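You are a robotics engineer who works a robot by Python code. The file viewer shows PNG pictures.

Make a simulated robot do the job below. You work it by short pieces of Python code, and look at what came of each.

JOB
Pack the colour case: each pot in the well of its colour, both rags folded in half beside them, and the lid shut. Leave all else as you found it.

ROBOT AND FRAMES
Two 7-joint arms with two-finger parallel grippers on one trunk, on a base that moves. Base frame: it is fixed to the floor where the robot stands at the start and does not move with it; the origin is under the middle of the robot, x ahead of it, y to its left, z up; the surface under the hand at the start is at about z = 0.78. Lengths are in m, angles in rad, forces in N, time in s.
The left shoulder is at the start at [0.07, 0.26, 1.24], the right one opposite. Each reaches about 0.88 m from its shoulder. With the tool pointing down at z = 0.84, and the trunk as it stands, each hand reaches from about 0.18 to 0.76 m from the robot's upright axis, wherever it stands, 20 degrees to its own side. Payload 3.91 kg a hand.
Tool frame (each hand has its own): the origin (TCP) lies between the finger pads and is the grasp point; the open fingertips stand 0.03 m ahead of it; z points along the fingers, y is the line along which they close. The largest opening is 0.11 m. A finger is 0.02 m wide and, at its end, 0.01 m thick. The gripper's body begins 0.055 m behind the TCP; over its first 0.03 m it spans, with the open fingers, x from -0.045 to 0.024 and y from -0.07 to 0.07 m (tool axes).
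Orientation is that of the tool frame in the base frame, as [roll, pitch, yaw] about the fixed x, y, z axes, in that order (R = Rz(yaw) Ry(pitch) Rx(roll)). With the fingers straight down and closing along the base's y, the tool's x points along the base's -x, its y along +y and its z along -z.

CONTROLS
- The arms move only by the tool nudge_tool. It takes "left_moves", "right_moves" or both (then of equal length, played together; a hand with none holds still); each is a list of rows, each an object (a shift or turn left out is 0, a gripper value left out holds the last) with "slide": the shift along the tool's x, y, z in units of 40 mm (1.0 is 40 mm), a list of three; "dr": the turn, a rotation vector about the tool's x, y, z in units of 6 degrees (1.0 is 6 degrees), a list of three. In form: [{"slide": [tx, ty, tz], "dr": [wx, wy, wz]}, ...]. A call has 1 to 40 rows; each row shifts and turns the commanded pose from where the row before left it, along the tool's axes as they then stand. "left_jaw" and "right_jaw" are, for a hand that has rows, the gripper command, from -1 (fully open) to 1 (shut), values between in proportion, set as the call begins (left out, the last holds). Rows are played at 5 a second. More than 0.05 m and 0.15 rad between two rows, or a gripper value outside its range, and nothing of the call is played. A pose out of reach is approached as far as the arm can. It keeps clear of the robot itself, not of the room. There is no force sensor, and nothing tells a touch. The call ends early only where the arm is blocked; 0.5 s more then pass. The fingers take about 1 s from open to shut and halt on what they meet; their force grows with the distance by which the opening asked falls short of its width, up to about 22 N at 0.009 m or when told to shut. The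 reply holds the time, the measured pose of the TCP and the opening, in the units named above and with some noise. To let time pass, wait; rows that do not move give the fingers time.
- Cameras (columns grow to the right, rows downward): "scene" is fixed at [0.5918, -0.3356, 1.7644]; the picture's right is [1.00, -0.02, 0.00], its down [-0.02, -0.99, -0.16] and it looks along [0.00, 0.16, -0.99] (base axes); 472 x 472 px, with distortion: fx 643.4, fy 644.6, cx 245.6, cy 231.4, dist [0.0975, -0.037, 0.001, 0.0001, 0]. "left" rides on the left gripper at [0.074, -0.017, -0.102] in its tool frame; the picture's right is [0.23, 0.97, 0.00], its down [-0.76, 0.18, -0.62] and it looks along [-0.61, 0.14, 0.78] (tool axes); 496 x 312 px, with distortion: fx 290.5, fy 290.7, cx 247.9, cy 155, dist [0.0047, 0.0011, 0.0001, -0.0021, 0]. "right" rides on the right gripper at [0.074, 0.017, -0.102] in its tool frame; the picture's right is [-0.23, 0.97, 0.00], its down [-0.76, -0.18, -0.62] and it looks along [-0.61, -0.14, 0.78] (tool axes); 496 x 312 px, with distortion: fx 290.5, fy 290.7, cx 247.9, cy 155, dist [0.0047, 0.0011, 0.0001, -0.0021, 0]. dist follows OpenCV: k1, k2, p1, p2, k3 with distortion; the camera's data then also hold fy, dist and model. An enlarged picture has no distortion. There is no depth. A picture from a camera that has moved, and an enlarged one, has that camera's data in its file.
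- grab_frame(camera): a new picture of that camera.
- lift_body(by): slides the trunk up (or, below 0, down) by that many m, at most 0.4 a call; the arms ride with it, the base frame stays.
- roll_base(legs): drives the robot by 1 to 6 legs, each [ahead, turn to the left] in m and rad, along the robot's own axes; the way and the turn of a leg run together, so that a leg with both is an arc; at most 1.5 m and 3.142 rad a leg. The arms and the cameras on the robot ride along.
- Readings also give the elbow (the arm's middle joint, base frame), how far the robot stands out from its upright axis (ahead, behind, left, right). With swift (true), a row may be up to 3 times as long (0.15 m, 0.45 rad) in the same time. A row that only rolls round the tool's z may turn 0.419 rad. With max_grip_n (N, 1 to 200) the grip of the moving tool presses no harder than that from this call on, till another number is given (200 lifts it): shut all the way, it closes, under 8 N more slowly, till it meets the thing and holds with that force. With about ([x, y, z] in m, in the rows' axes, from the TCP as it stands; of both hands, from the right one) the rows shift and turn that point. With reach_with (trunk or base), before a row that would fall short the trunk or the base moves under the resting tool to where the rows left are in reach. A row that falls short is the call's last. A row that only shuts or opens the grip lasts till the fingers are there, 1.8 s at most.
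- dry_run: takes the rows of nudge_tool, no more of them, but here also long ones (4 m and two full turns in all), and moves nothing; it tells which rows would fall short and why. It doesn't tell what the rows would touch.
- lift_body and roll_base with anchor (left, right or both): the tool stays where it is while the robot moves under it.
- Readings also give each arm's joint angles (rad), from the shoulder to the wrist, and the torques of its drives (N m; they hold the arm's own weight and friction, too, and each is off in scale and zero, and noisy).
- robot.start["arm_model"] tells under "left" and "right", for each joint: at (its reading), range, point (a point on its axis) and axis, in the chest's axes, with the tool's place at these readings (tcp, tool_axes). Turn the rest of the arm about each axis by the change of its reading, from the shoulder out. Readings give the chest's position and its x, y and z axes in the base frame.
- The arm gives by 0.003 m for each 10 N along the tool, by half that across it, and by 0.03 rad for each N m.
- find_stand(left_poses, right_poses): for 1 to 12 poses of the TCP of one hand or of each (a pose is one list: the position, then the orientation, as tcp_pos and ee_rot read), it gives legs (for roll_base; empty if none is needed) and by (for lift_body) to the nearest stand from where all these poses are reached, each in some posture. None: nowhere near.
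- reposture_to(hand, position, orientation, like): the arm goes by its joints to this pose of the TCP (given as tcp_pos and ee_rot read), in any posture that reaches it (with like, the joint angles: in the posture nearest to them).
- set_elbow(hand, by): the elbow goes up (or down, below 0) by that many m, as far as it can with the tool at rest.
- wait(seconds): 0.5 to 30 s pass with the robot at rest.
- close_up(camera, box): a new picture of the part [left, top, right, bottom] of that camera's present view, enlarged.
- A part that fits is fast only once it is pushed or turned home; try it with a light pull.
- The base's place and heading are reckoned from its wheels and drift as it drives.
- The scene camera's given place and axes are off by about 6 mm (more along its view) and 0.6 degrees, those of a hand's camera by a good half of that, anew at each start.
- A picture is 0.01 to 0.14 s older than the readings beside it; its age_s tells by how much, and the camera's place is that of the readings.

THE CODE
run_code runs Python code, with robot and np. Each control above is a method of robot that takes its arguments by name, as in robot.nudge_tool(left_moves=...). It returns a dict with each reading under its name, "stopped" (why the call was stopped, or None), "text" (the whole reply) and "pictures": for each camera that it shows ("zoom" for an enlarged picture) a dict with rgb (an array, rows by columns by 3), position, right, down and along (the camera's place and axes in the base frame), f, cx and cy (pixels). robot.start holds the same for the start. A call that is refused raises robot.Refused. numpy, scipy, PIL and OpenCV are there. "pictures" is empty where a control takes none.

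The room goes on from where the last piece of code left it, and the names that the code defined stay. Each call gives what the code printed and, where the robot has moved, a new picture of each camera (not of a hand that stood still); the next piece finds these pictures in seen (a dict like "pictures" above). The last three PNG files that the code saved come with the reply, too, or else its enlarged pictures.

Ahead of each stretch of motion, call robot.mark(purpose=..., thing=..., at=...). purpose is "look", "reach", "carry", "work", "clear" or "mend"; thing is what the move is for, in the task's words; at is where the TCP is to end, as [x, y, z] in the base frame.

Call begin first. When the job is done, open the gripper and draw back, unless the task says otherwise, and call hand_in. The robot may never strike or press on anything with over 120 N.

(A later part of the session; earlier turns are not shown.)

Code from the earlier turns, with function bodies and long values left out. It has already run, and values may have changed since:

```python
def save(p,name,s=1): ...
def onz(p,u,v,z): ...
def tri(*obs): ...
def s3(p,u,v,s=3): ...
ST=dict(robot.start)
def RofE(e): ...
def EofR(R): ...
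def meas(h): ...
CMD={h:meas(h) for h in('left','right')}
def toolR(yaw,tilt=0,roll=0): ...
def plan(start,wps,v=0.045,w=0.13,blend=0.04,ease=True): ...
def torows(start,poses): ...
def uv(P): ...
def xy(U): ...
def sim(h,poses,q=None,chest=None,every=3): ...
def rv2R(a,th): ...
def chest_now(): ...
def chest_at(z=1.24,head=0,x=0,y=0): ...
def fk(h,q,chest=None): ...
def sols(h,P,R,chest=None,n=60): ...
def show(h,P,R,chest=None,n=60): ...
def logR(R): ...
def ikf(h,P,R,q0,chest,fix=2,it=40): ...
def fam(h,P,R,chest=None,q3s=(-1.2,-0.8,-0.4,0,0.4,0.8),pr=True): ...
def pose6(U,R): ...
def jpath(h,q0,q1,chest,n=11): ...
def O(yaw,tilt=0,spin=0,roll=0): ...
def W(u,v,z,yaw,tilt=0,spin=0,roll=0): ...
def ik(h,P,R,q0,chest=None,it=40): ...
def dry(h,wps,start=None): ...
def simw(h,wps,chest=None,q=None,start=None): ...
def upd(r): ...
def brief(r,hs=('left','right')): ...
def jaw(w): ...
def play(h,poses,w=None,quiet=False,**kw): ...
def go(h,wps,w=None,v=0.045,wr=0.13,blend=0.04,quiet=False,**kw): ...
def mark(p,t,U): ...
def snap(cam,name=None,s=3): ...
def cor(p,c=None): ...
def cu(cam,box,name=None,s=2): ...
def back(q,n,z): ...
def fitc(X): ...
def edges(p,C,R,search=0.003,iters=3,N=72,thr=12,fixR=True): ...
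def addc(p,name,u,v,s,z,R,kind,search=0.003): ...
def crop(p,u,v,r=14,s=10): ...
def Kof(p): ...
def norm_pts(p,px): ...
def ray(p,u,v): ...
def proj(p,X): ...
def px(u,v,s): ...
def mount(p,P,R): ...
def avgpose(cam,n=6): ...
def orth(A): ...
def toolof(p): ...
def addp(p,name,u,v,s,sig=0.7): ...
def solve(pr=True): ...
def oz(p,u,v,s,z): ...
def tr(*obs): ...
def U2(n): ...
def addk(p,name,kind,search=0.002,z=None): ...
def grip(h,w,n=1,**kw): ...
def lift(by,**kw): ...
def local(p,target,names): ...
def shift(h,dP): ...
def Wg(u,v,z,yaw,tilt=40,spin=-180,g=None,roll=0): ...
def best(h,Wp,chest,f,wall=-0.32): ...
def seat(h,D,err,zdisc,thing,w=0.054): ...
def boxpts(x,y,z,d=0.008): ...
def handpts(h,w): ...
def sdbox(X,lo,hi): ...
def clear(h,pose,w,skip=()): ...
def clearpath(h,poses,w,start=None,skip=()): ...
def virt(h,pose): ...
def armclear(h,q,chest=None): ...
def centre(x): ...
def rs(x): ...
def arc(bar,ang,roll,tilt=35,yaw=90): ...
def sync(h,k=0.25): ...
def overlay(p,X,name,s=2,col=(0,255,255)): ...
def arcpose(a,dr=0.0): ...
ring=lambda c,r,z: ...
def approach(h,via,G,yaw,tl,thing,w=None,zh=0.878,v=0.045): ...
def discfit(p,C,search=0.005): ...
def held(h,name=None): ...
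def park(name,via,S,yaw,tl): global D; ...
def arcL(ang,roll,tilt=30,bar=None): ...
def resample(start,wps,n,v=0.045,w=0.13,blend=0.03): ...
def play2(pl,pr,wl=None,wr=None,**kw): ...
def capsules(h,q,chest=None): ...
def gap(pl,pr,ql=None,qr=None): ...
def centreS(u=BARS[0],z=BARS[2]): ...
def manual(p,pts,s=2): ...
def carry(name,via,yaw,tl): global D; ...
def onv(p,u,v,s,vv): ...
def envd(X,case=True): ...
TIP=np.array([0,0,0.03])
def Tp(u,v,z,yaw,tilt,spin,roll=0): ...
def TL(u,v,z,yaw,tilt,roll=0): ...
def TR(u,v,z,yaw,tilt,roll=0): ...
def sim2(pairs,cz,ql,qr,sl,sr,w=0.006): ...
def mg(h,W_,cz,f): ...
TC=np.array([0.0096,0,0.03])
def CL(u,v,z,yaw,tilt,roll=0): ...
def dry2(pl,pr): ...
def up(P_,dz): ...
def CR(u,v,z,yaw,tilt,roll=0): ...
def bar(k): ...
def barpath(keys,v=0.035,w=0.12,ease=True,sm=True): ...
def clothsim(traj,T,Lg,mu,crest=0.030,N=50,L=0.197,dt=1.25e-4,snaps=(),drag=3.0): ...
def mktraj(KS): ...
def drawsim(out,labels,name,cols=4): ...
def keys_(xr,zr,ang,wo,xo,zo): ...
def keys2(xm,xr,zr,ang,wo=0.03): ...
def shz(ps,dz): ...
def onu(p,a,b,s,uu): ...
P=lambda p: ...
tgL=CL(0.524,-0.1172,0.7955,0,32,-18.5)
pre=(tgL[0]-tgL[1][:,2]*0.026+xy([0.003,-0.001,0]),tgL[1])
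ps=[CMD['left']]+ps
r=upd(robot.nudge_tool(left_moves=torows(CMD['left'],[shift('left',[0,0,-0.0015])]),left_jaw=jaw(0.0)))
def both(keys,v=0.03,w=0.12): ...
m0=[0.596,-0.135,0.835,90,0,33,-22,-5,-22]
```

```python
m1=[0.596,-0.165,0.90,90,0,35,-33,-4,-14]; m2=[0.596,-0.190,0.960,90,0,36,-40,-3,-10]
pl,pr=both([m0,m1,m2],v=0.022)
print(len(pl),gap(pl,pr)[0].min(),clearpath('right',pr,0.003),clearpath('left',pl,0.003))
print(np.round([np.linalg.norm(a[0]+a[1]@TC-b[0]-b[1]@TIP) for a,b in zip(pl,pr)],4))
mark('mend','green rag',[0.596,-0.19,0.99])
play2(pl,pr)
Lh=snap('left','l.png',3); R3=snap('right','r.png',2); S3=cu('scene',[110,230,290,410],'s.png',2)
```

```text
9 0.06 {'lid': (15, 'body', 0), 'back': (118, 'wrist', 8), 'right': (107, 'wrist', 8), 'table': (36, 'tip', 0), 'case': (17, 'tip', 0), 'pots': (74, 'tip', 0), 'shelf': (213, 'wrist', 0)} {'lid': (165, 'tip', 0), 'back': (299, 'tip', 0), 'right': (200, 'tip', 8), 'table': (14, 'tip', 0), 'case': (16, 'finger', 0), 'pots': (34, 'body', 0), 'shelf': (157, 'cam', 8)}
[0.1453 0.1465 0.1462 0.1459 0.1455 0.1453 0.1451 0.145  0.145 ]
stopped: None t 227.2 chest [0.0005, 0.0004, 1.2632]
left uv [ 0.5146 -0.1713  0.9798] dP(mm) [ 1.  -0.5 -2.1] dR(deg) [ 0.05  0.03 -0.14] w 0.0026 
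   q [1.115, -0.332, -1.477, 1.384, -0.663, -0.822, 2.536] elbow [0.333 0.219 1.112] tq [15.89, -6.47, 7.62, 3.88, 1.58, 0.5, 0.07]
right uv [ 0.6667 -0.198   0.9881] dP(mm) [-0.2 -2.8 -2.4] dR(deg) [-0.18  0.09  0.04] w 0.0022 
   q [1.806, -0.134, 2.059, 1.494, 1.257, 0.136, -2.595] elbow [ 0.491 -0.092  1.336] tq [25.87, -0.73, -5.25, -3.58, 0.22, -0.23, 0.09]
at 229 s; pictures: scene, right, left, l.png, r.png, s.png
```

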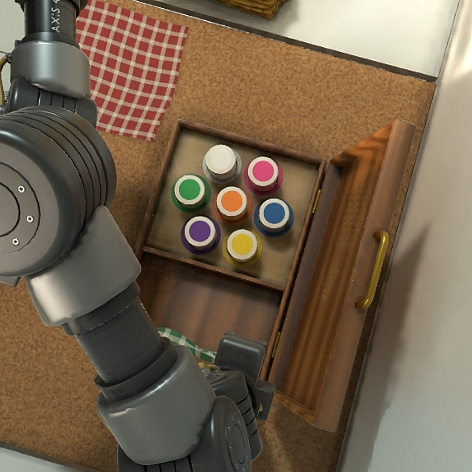

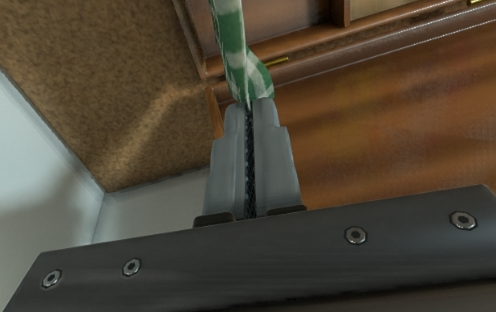

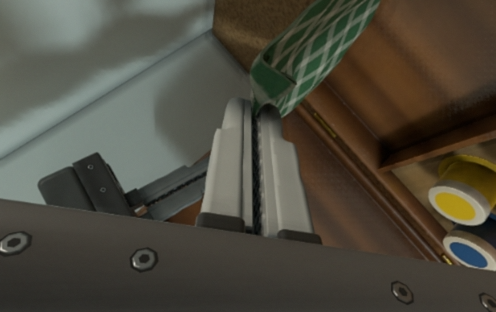

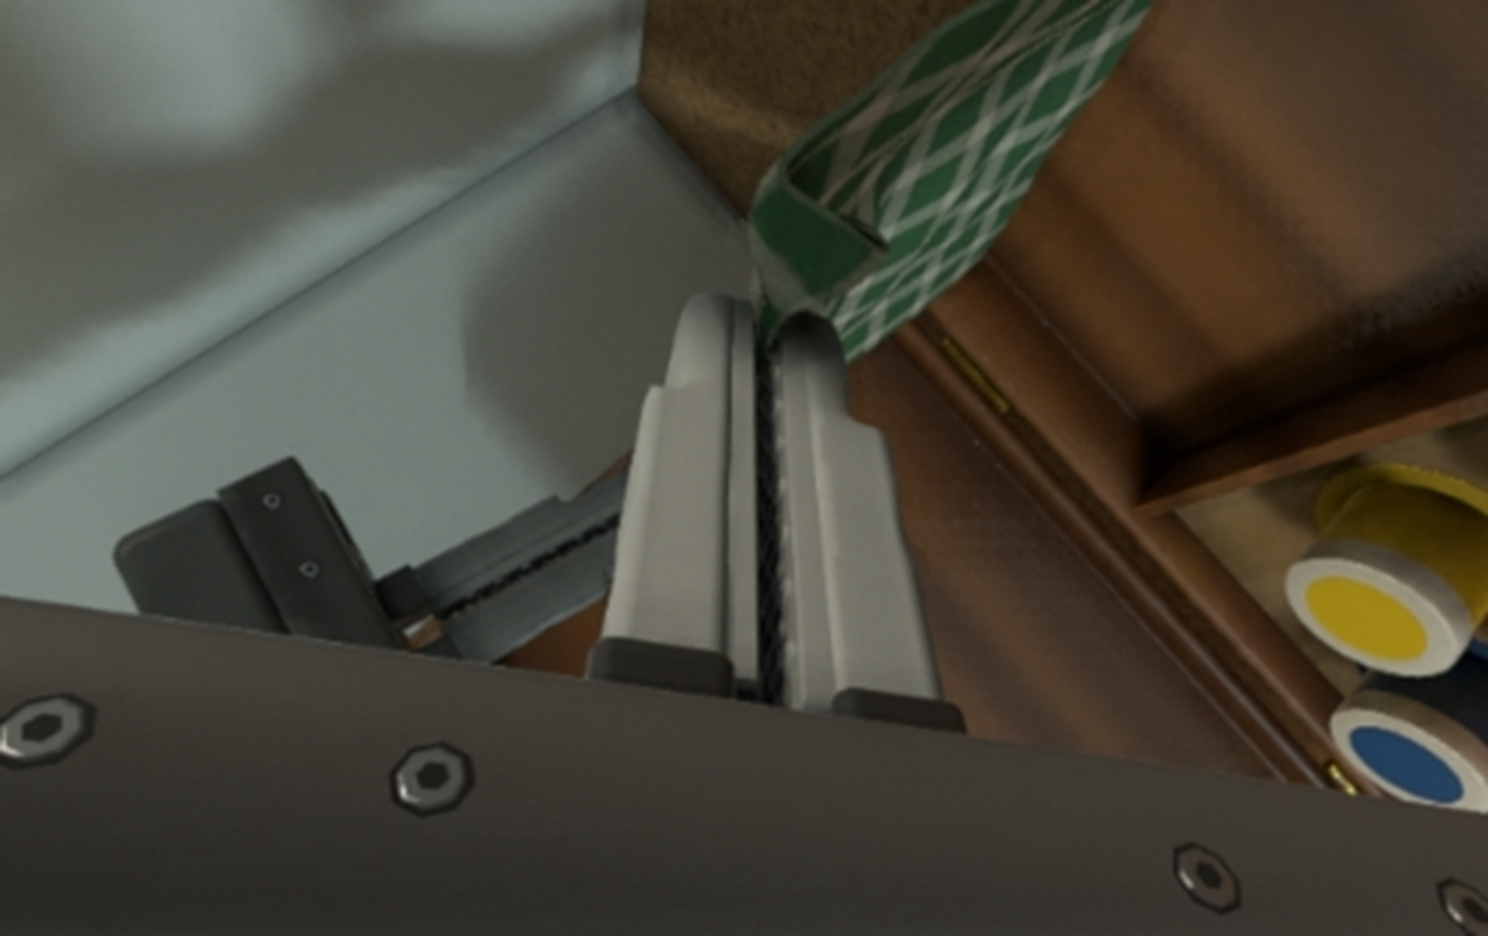

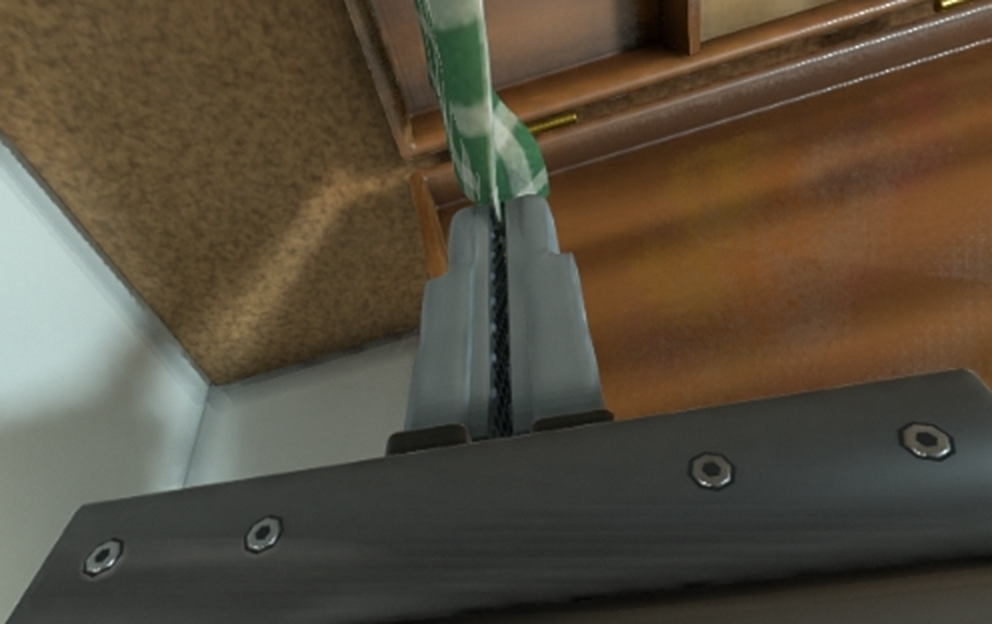

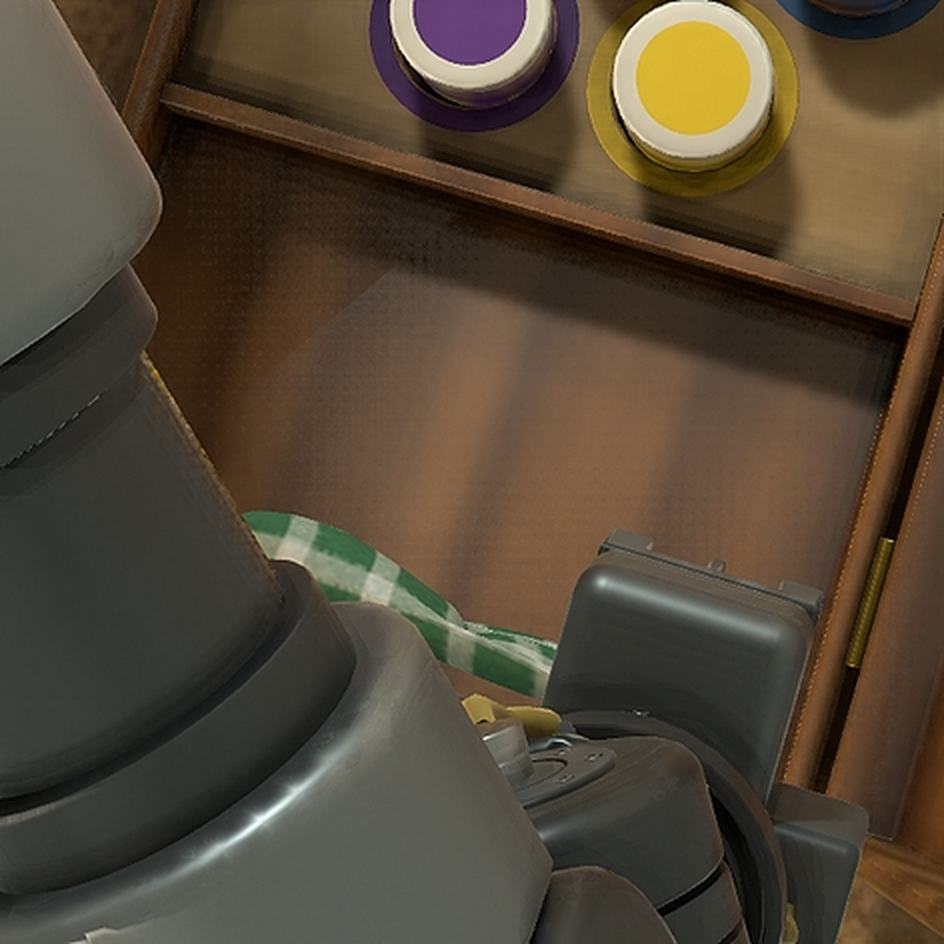

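```python
L4=cu('left',[240,0,400,140],'l.png',3)
print(uv(cor(Lh)['position']),uv(meas('left')[0]+meas('left')[1]@TC),uv(meas('right')[0]+meas('right')[1]@TIP))
for a,b in((1150,0),(1050,160),(975,265),(915,315),(850,362)):
    print((a,b),[tuple(onv(Lh,a,b,3,vv).tolist()) for vv in(-0.186,-0.190,-0.194)])
print(onu(R3,440,100,2,0.68),onu(R3,415,0,2,0.64))
```

```text
[ 0.4    -0.1635  1.0176] [ 0.5244 -0.1905  0.9569] [ 0.6682 -0.1929  0.9586]
(1150, 0) [(0.501, -0.186, 0.884), (0.518, -0.19, 0.86), (0.536, -0.194, 0.837)]
(1050, 160) [(0.575, -0.186, 0.847), (0.607, -0.19, 0.817), (0.638, -0.194, 0.787)]
(975, 265) [(0.674, -0.186, 0.81), (0.723, -0.19, 0.774), (0.772, -0.194, 0.737)]
(915, 315) [(0.673, -0.186, 0.845), (0.721, -0.19, 0.814), (0.77, -0.194, 0.783)]
(850, 362) [(0.65, -0.186, 0.888), (0.695, -0.19, 0.865), (0.739, -0.194, 0.842)]
[ 0.68   -0.1961  0.8216] [ 0.64   -0.1939  0.812 ]
at 229 s; pictures: l.png
```

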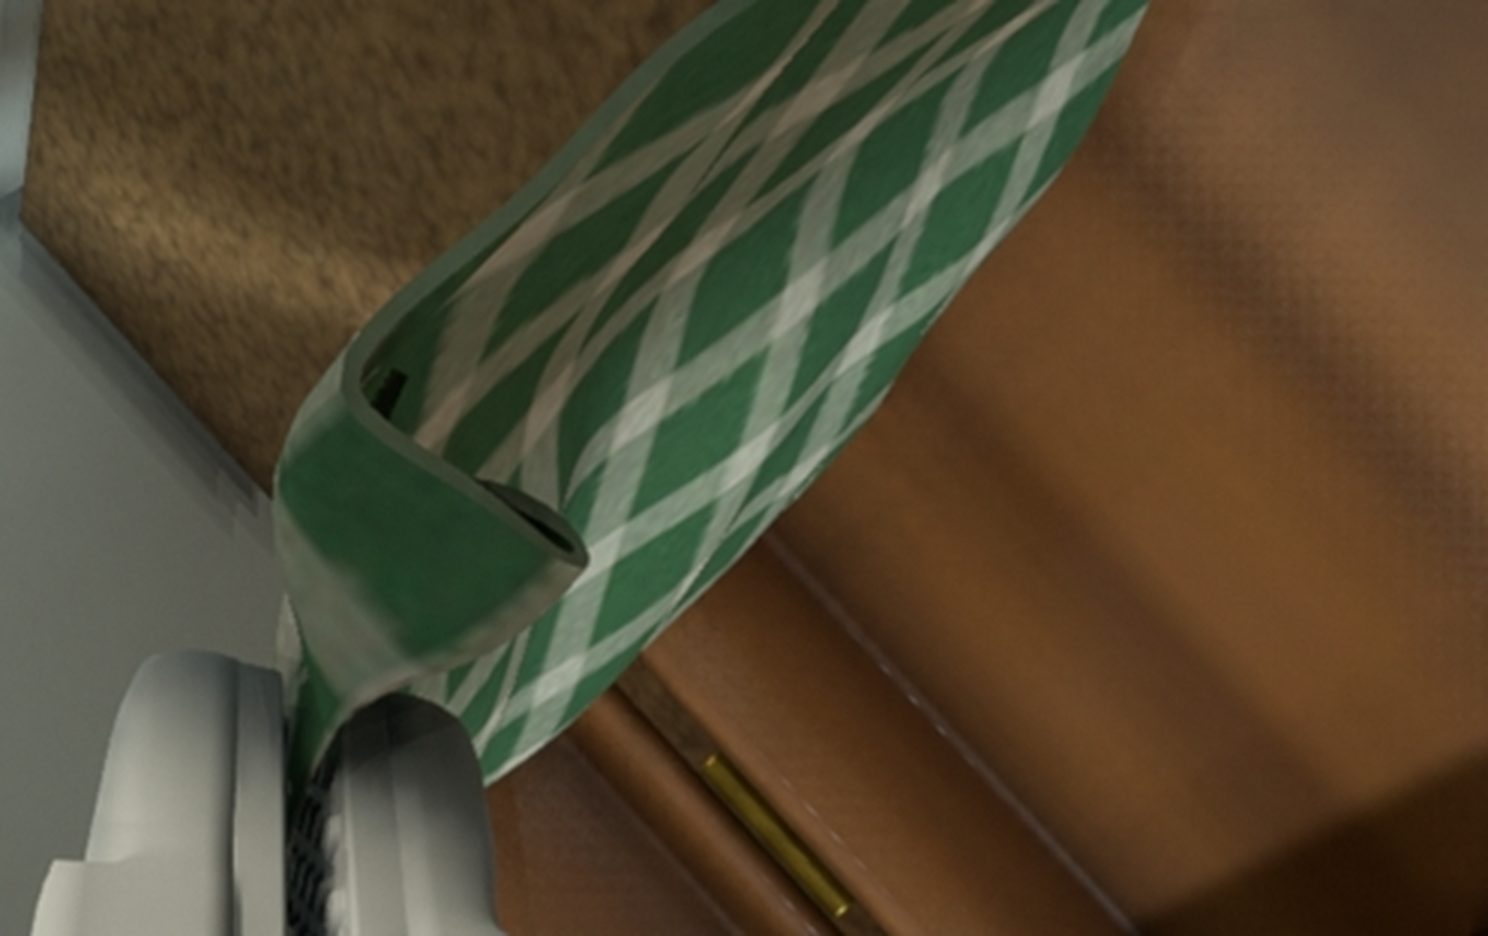

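```python
sync('left'); sync('right')
m2b=[0.5965,-0.192,0.948,90,0,36,-39,-3,-10]; m3=[0.5965,-0.174,0.934,90,0,36,-35,-3,-9]; m4=[0.5965,-0.105,0.871,90,0,35,-20,-3,-10]
pl,pr=both([m2b,m3,m4],v=0.016)
print(len(pl),gap(pl,pr)[0].min(),clearpath('right',pr,0.003),clearpath('left',pl,0.003))
play2(pl,pr)
Lh=snap('left','l.png',3); R3=snap('right','r.png',2); S3=cu('scene',[110,230,290,410],'s.png',2)
```

```text
9 0.04 {'lid': (22, 'body', 8), 'back': (118, 'wrist', 0), 'right': (105, 'wrist', 0), 'table': (86, 'tip', 8), 'case': (50, 'tip', 8), 'pots': (61, 'tip', 8), 'shelf': (217, 'cam', 0)} {'lid': (173, 'tip', 8), 'back': (300, 'tip', 0), 'right': (198, 'tip', 0), 'table': (82, 'tip', 8), 'case': (48, 'tip', 8), 'pots': (51, 'tip', 8), 'shelf': (155, 'cam', 0)}
stopped: None t 230.9 chest [0.0007, -0.0005, 1.2626]
left uv [ 0.5151 -0.0939  0.8997] dP(mm) [0.4 0.9 1.4] dR(deg) [-0.09 -0.13  0.14] w 0.0022 
   q [1.096, -0.288, -1.552, 1.335, -0.883, -0.909, 2.519] elbow [0.33  0.23  1.102] tq [16.92, -6.39, 7.64, 3.65, 1.04, 0.05, 0.18]
right uv [ 0.6671 -0.1096  0.9043] dP(mm) [-0.3  0.6  2.8] dR(deg) [-0.18 -0.25 -0.01] w 0.0022 
   q [1.656, -0.264, 2.157, 1.374, 1.119, 0.03, -2.391] elbow [ 0.478 -0.045  1.277] tq [27.64, -0.1, -5.2, -2.51, 0.17, -0.24, -0.01]
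at 231 s; pictures: scene, right, left, l.png, r.png, s.png
```

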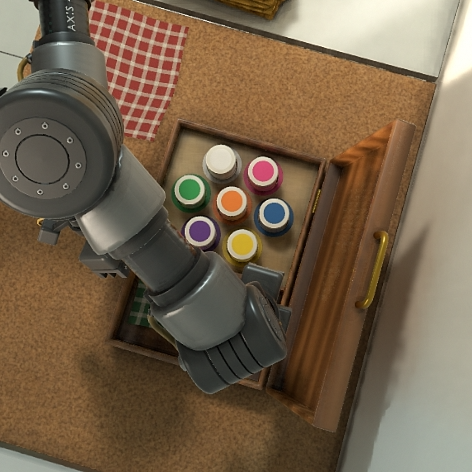

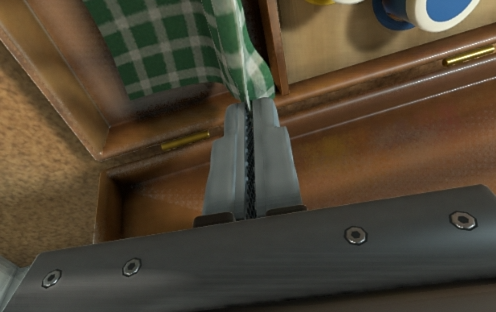

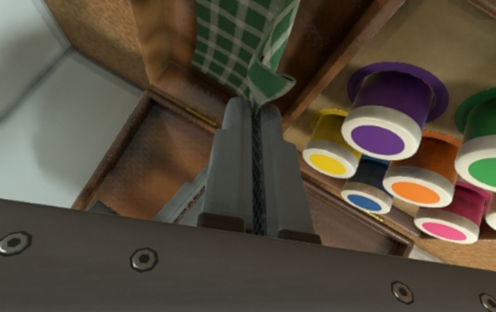

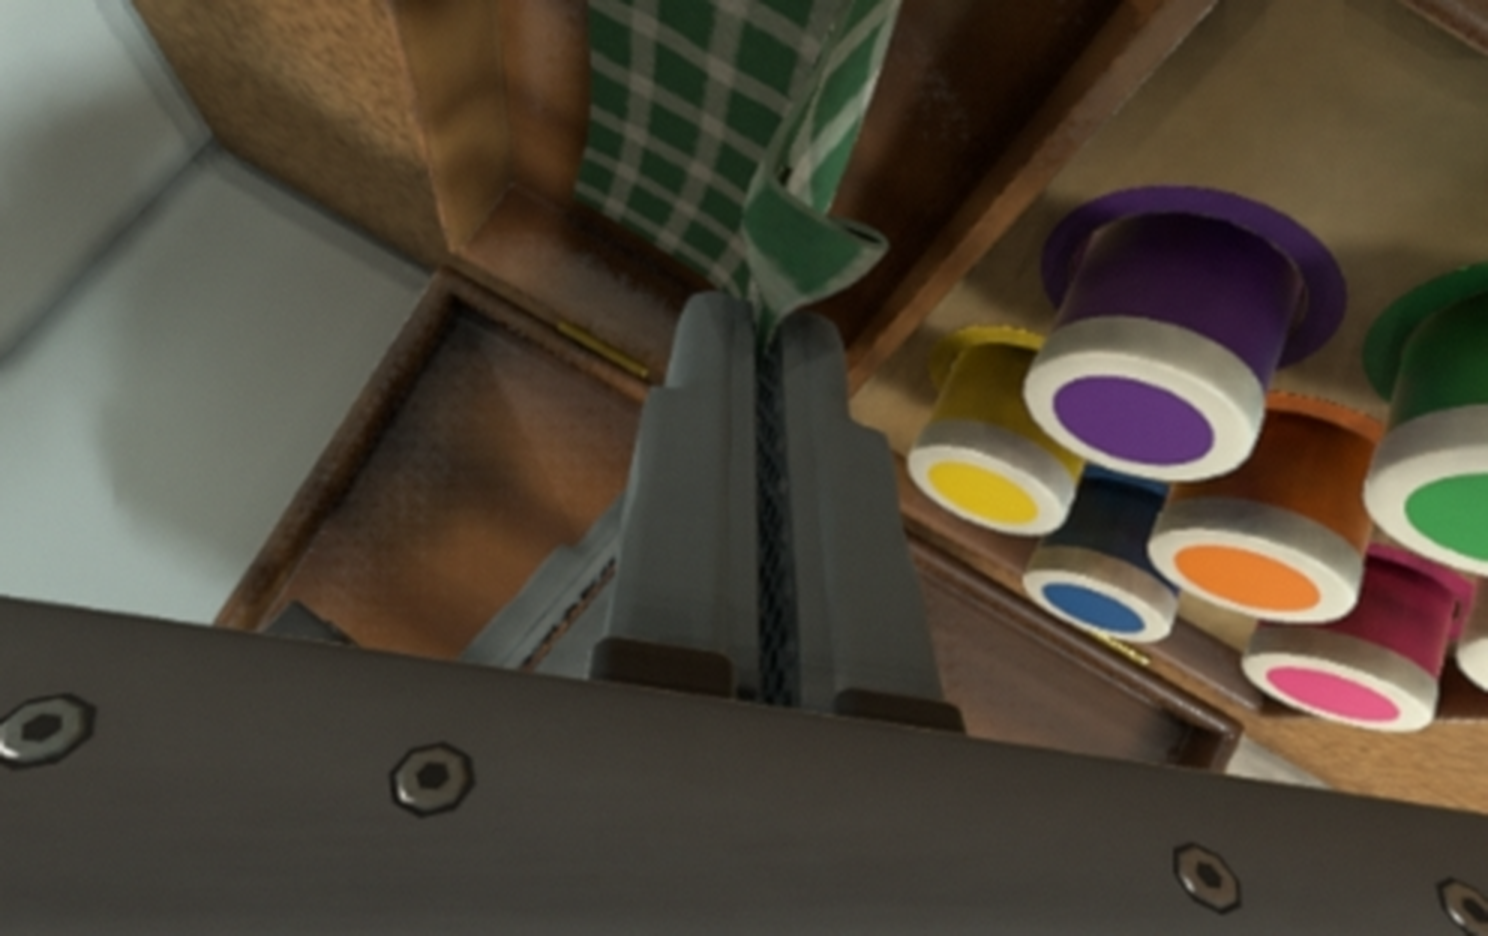

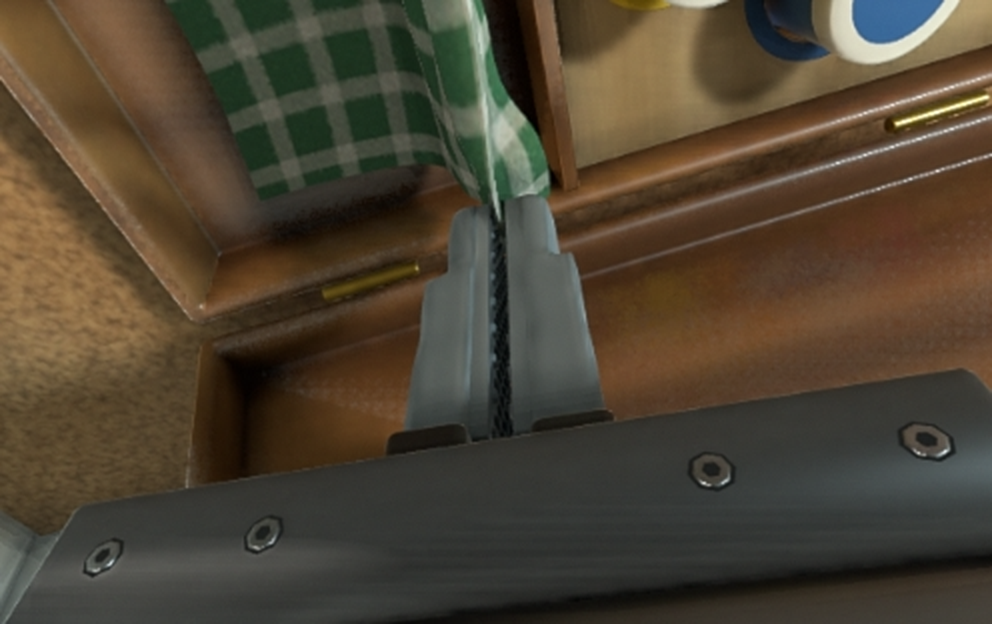

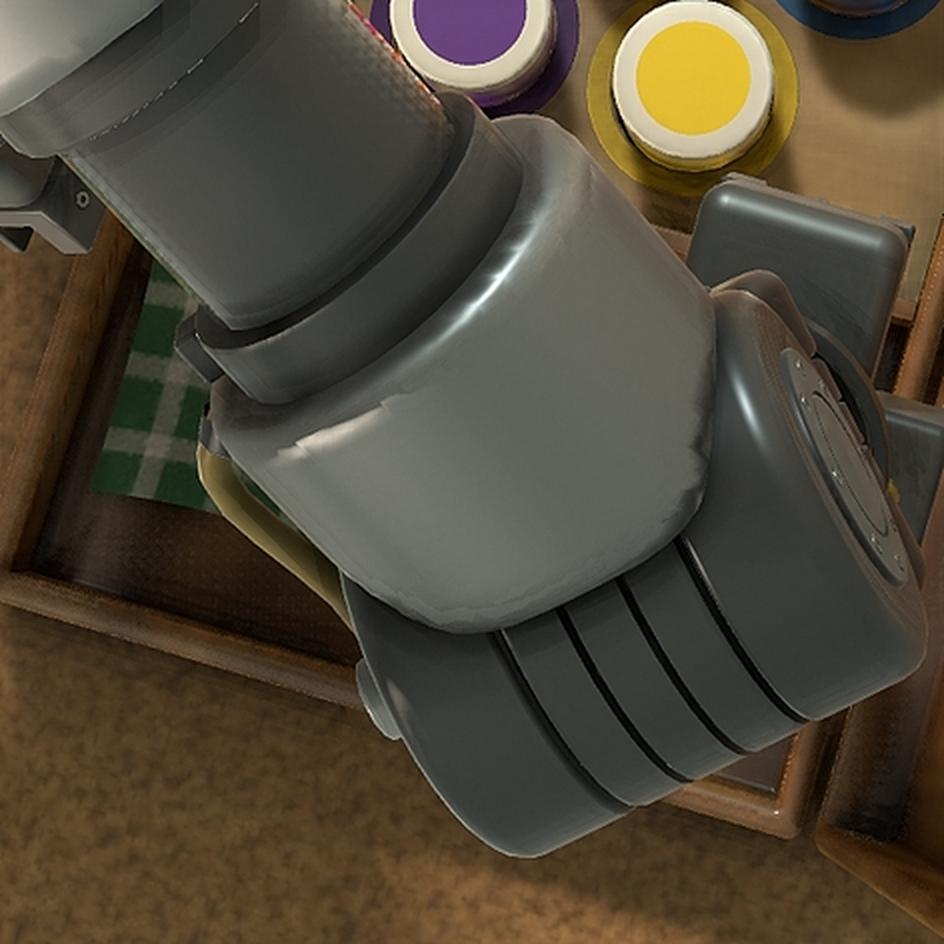

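```python
print('near',oz(S3,88,492,2,0.79),oz(S3,215,512,2,0.79),'far',oz(R3,262,198,2,0.79),oz(Lh,575,195,3,0.79),oz(R3,168,0,2,0.79),oz(Lh,590,0,3,0.79))
print([tuple(onu(R3,a,b,2,0.684)[1:].tolist()) for a,b in((296,188),(352,175),(405,165),(435,165),(455,175),(470,195))])
```

```text
near [ 0.4829 -0.1876  0.79  ] [ 0.5196 -0.1829  0.79  ] far [ 0.6775 -0.1866  0.79  ] [ 0.6739 -0.1851  0.79  ] [ 0.6086 -0.1812  0.79  ] [ 0.5832 -0.1812  0.79  ]
[(-0.1772, 0.7757), (-0.1533, 0.7794), (-0.1313, 0.7848), (-0.1197, 0.7925), (-0.1134, 0.8052), (-0.1104, 0.8227)]
at 231 s; pictures: none, as the robot has not moved
```

```python
sync('left'); sync('right')
m4b=[0.5945,-0.097,0.860,90,0,35,-18,-3,-10]; m5=[0.5935,-0.122,0.836,90,0,34,-22,-4,-6]; m6=[0.5925,-0.140,0.805,90,0,32,-27,-5,0]
pl,pr=both([m4b,m5,m6],v=0.013)
print(len(pl),gap(pl,pr)[0].min(),clearpath('right',pr,0.003),clearpath('left',pl,0.003),dry2(pl,pr))
play2(pl,pr)
Lh=snap('left','l.png',3); R3=snap('right','r.png',3)
```

```text
8 0.03 {'lid': (18, 'body', 7), 'back': (118, 'wrist', 0), 'right': (191, 'wrist', 4), 'table': (22, 'tip', 7), 'case': (19, 'tip', 5), 'pots': (50, 'tip', 1), 'shelf': (258, 'wrist', 6)} {'lid': (169, 'tip', 3), 'back': (300, 'tip', 0), 'right': (235, 'body', 7), 'table': (15, 'tip', 7), 'case': (12, 'body', 7), 'pots': (28, 'body', 7), 'shelf': (209, 'body', 4)} every row is in reach
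stopped: None t 233.1 chest [0.0008, -0.0001, 1.2629]
left uv [ 0.5126 -0.1261  0.832 ] dP(mm) [0.4 0.1 0.8] dR(deg) [ 0.02 -0.01  0.21] w 0.0022 
   q [1.005, -0.319, -1.707, 1.154, -0.541, -0.721, 2.36] elbow [0.313 0.214 1.071] tq [16.0, -8.43, 6.62, 3.93, 1.28, 0.44, 0.05]
right uv [ 0.6644 -0.1411  0.8351] dP(mm) [ 2.  -1.1 -0.8] dR(deg) [-0.03  0.02  0.16] w 0.0022 
   q [1.513, -0.293, 2.135, 1.328, 0.93, 0.017, -2.344] elbow [ 0.473 -0.037  1.226] tq [27.13, 0.01, -5.68, -2.33, -0.51, -0.33, 0.01]
at 233 s; pictures: scene, right, left, l.png, r.png
```

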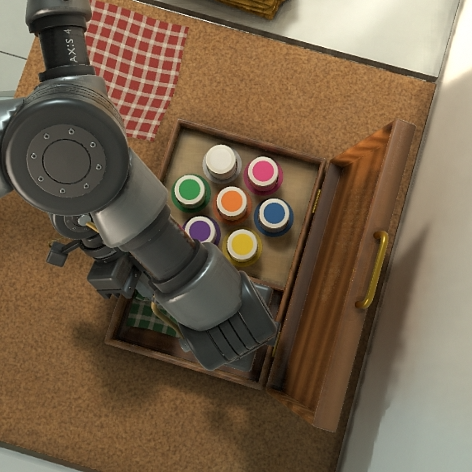

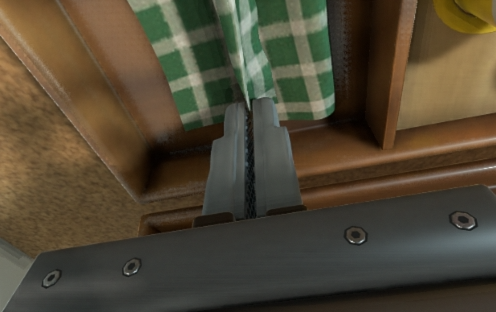

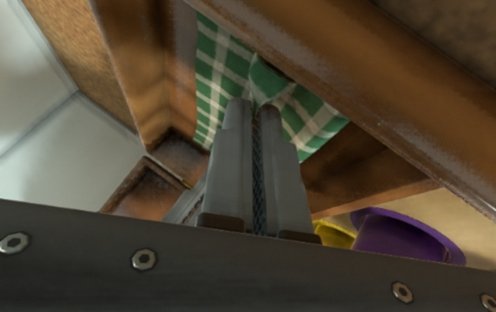

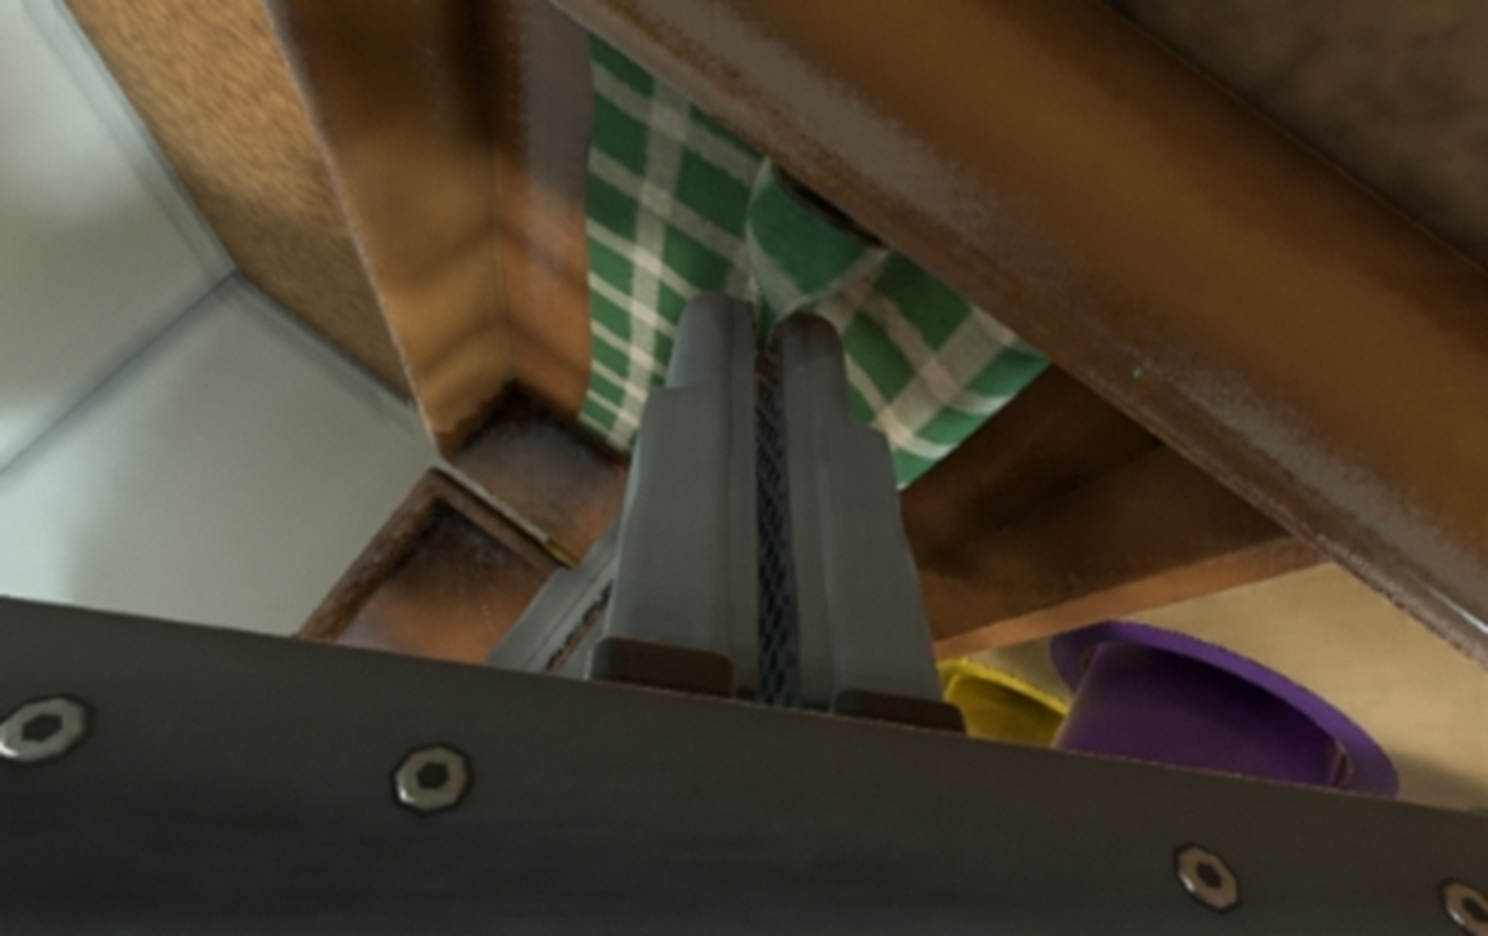

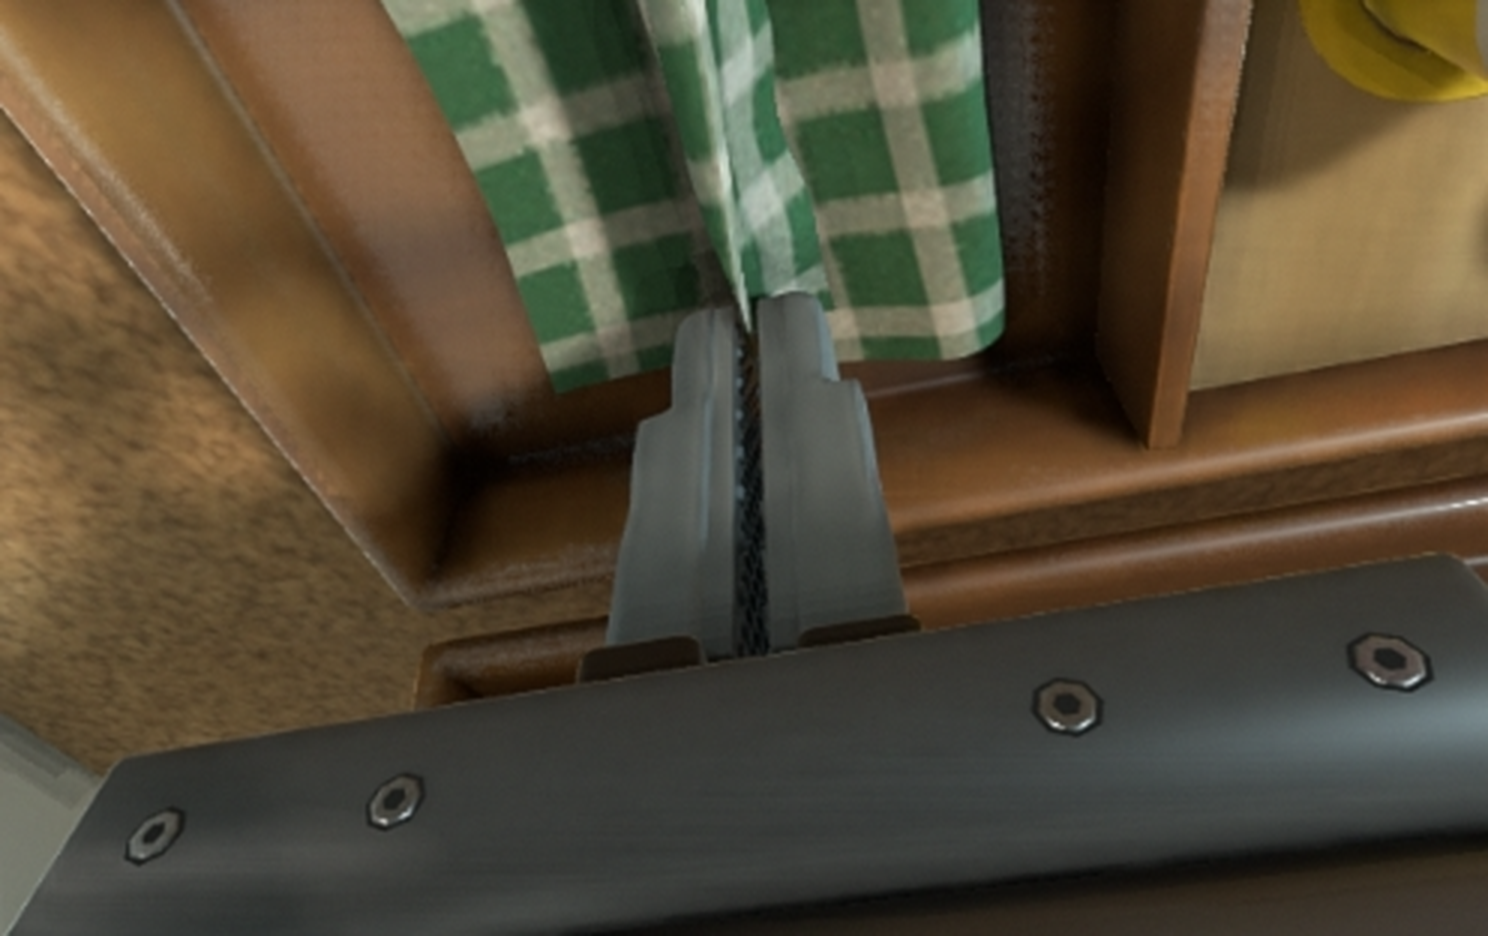

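```python
print('free',oz(R3,556,394,3,0.79),oz(R3,385,0,3,0.79),oz(Lh,590,35,3,0.79),'apex',oz(R3,1003,330,3,0.796),oz(R3,980,0,3,0.796),oz(Lh,1050,365,3,0.796),oz(Lh,900,488,3,0.796))
print('5th stripe',oz(R3,940,325,3,0.80),oz(R3,893,75,3,0.80),oz(Lh,940,380,3,0.80))
```

```text
free [ 0.6787 -0.1846  0.79  ] [ 0.6036 -0.1815  0.79  ] [ 0.5093 -0.1863  0.79  ] apex [ 0.6804 -0.0957  0.796 ] [ 0.6218 -0.0975  0.796 ] [ 0.5022 -0.0999  0.796 ] [ 0.5629 -0.0995  0.796 ]
5th stripe [ 0.6734 -0.1077  0.8   ] [ 0.6277 -0.1112  0.8   ] [ 0.5156 -0.1104  0.8   ]
at 233 s; pictures: none, as the robot has not moved
```

```python
n1=[0.5925,-0.112,0.828,90,0,33,-21,-4,-4]; n2=[0.5925,-0.123,0.806,90,0,32,-22,-5,0]
pl,pr=both([n1,n2],v=0.011)
print(len(pl),gap(pl,pr)[0].min(),clearpath('right',pr,0.003),clearpath('left',pl,0.003),dry2(pl,pr))
play2(pl,pr)
Lh=snap('left','l.png',2); R3=snap('right','r.png',3)
```

```text
7 0.03 {'lid': (18, 'body', 0), 'back': (126, 'wrist', 2), 'right': (196, 'wrist', 0), 'table': (23, 'tip', 6), 'case': (19, 'tip', 0), 'pots': (51, 'body', 6), 'shelf': (259, 'wrist', 0)} {'lid': (169, 'tip', 0), 'back': (303, 'tip', 0), 'right': (236, 'body', 0), 'table': (16, 'tip', 0), 'case': (14, 'body', 0), 'pots': (30, 'body', 0), 'shelf': (211, 'body', 0)} every row is in reach
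stopped: None t 234.9 chest [0.0001, -0.0001, 1.2609]
left uv [ 0.5124 -0.1103  0.8337] dP(mm) [0.1 1.2 0.4] dR(deg) [-0.12  0.07  0.17] w 0.0022 
   q [1.033, -0.323, -1.686, 1.169, -0.66, -0.77, 2.398] elbow [0.318 0.216 1.081] tq [15.68, -7.07, 6.65, 4.38, 1.0, 0.38, 0.03]
right uv [ 0.6634 -0.1241  0.8359] dP(mm) [ 1.  -1.1 -1. ] dR(deg) [-0.15  0.02  0.15] w 0.0022 
   q [1.517, -0.321, 2.131, 1.314, 0.932, 0.033, -2.302] elbow [ 0.465 -0.026  1.226] tq [26.69, 0.03, -5.72, -2.68, -0.48, -0.18, 0.08]
at 235 s; pictures: scene, right, left, l.png, r.png
```

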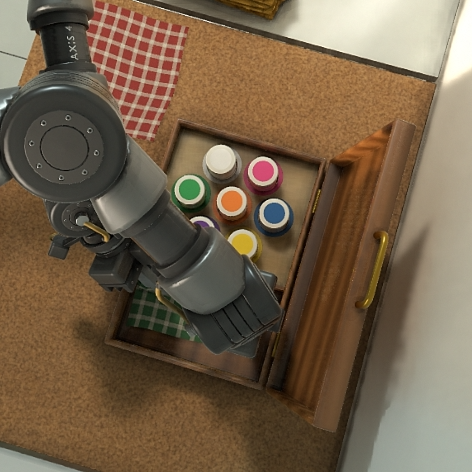

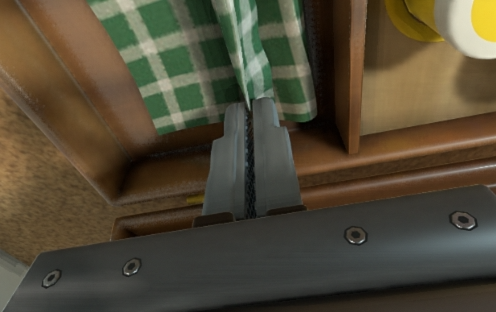

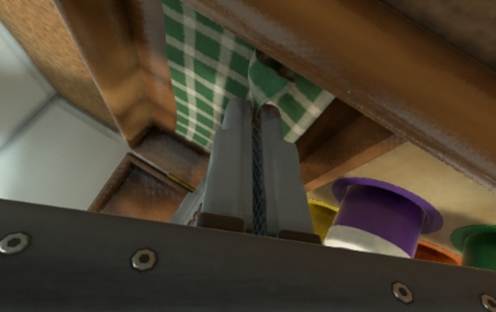

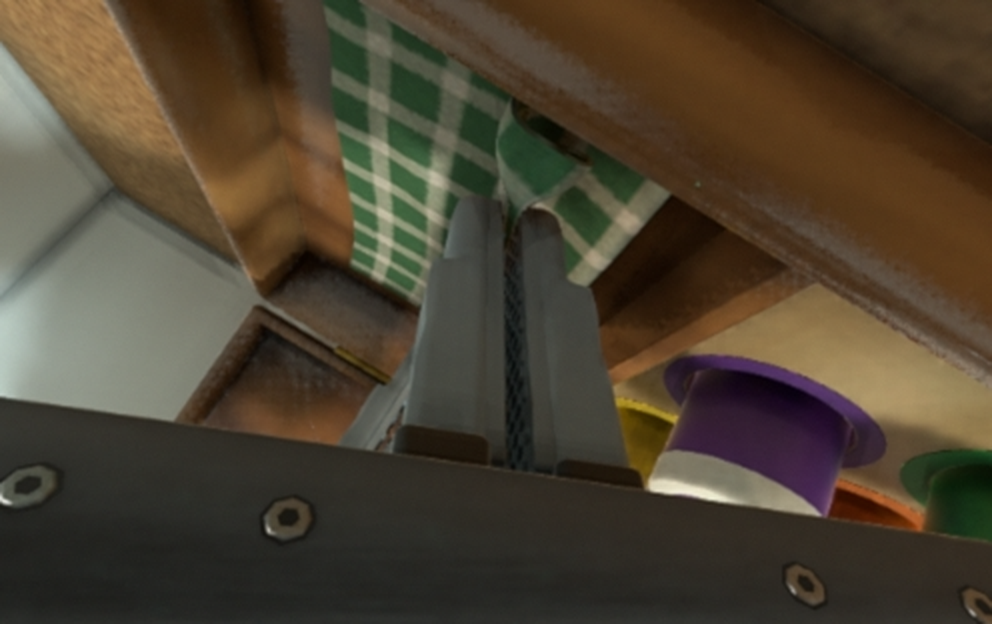

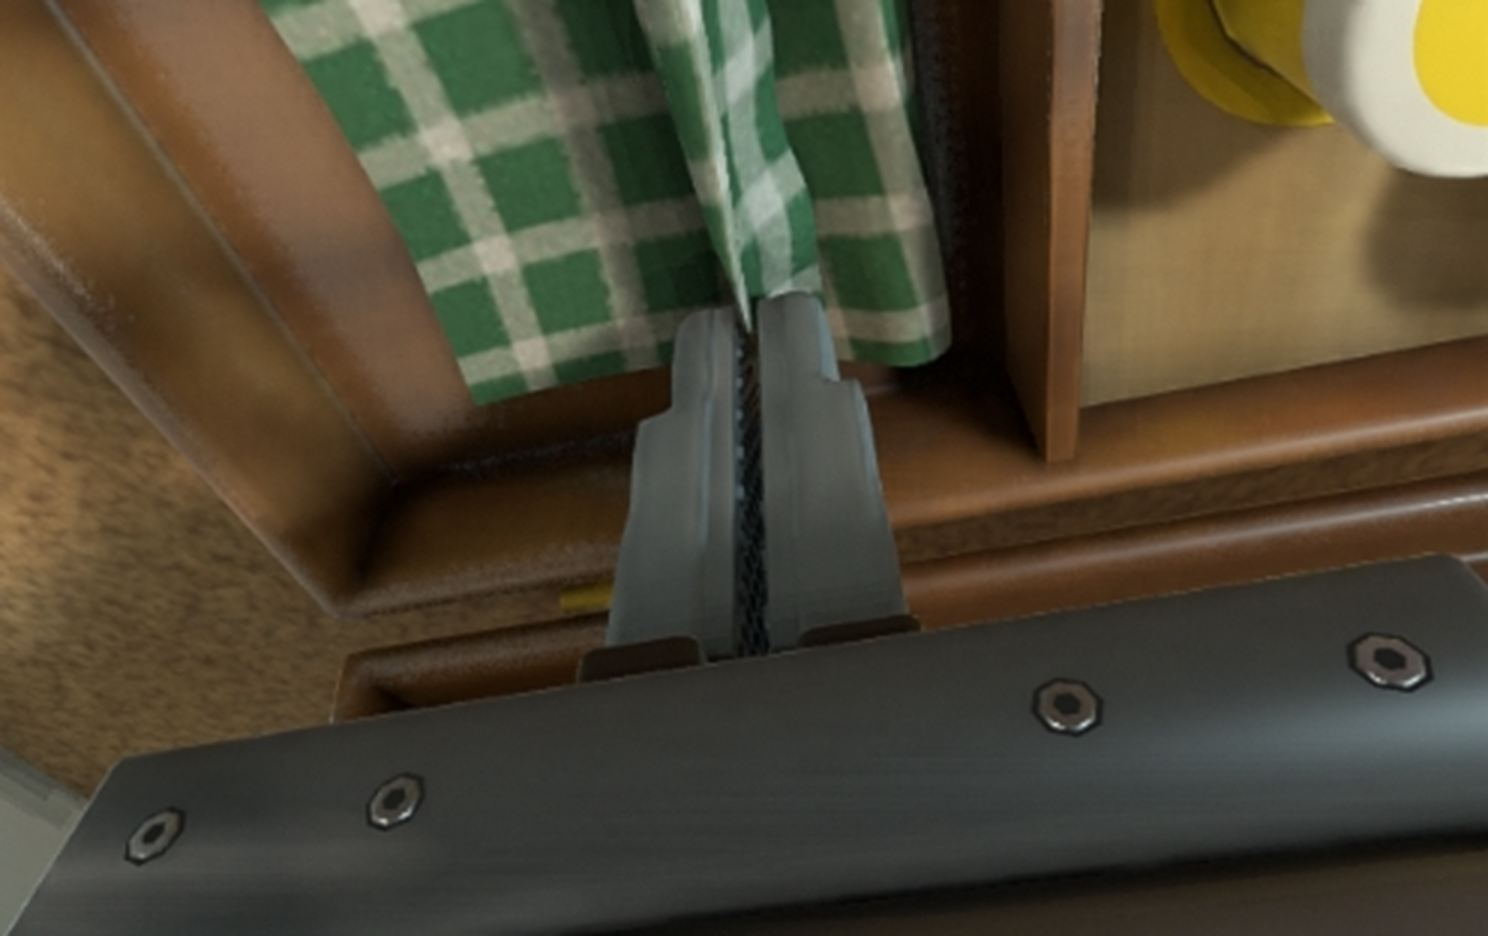

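```python
print(TC,TIP)
R3=snap('right','a.png',3); Lh=snap('left','b.png',3)
S=cu('scene',[150,90,330,270],'c.png',2)
```

```text
[0.0096 0.     0.03  ] [0.   0.   0.03]
at 235 s; pictures: a.png, b.png, c.png
```

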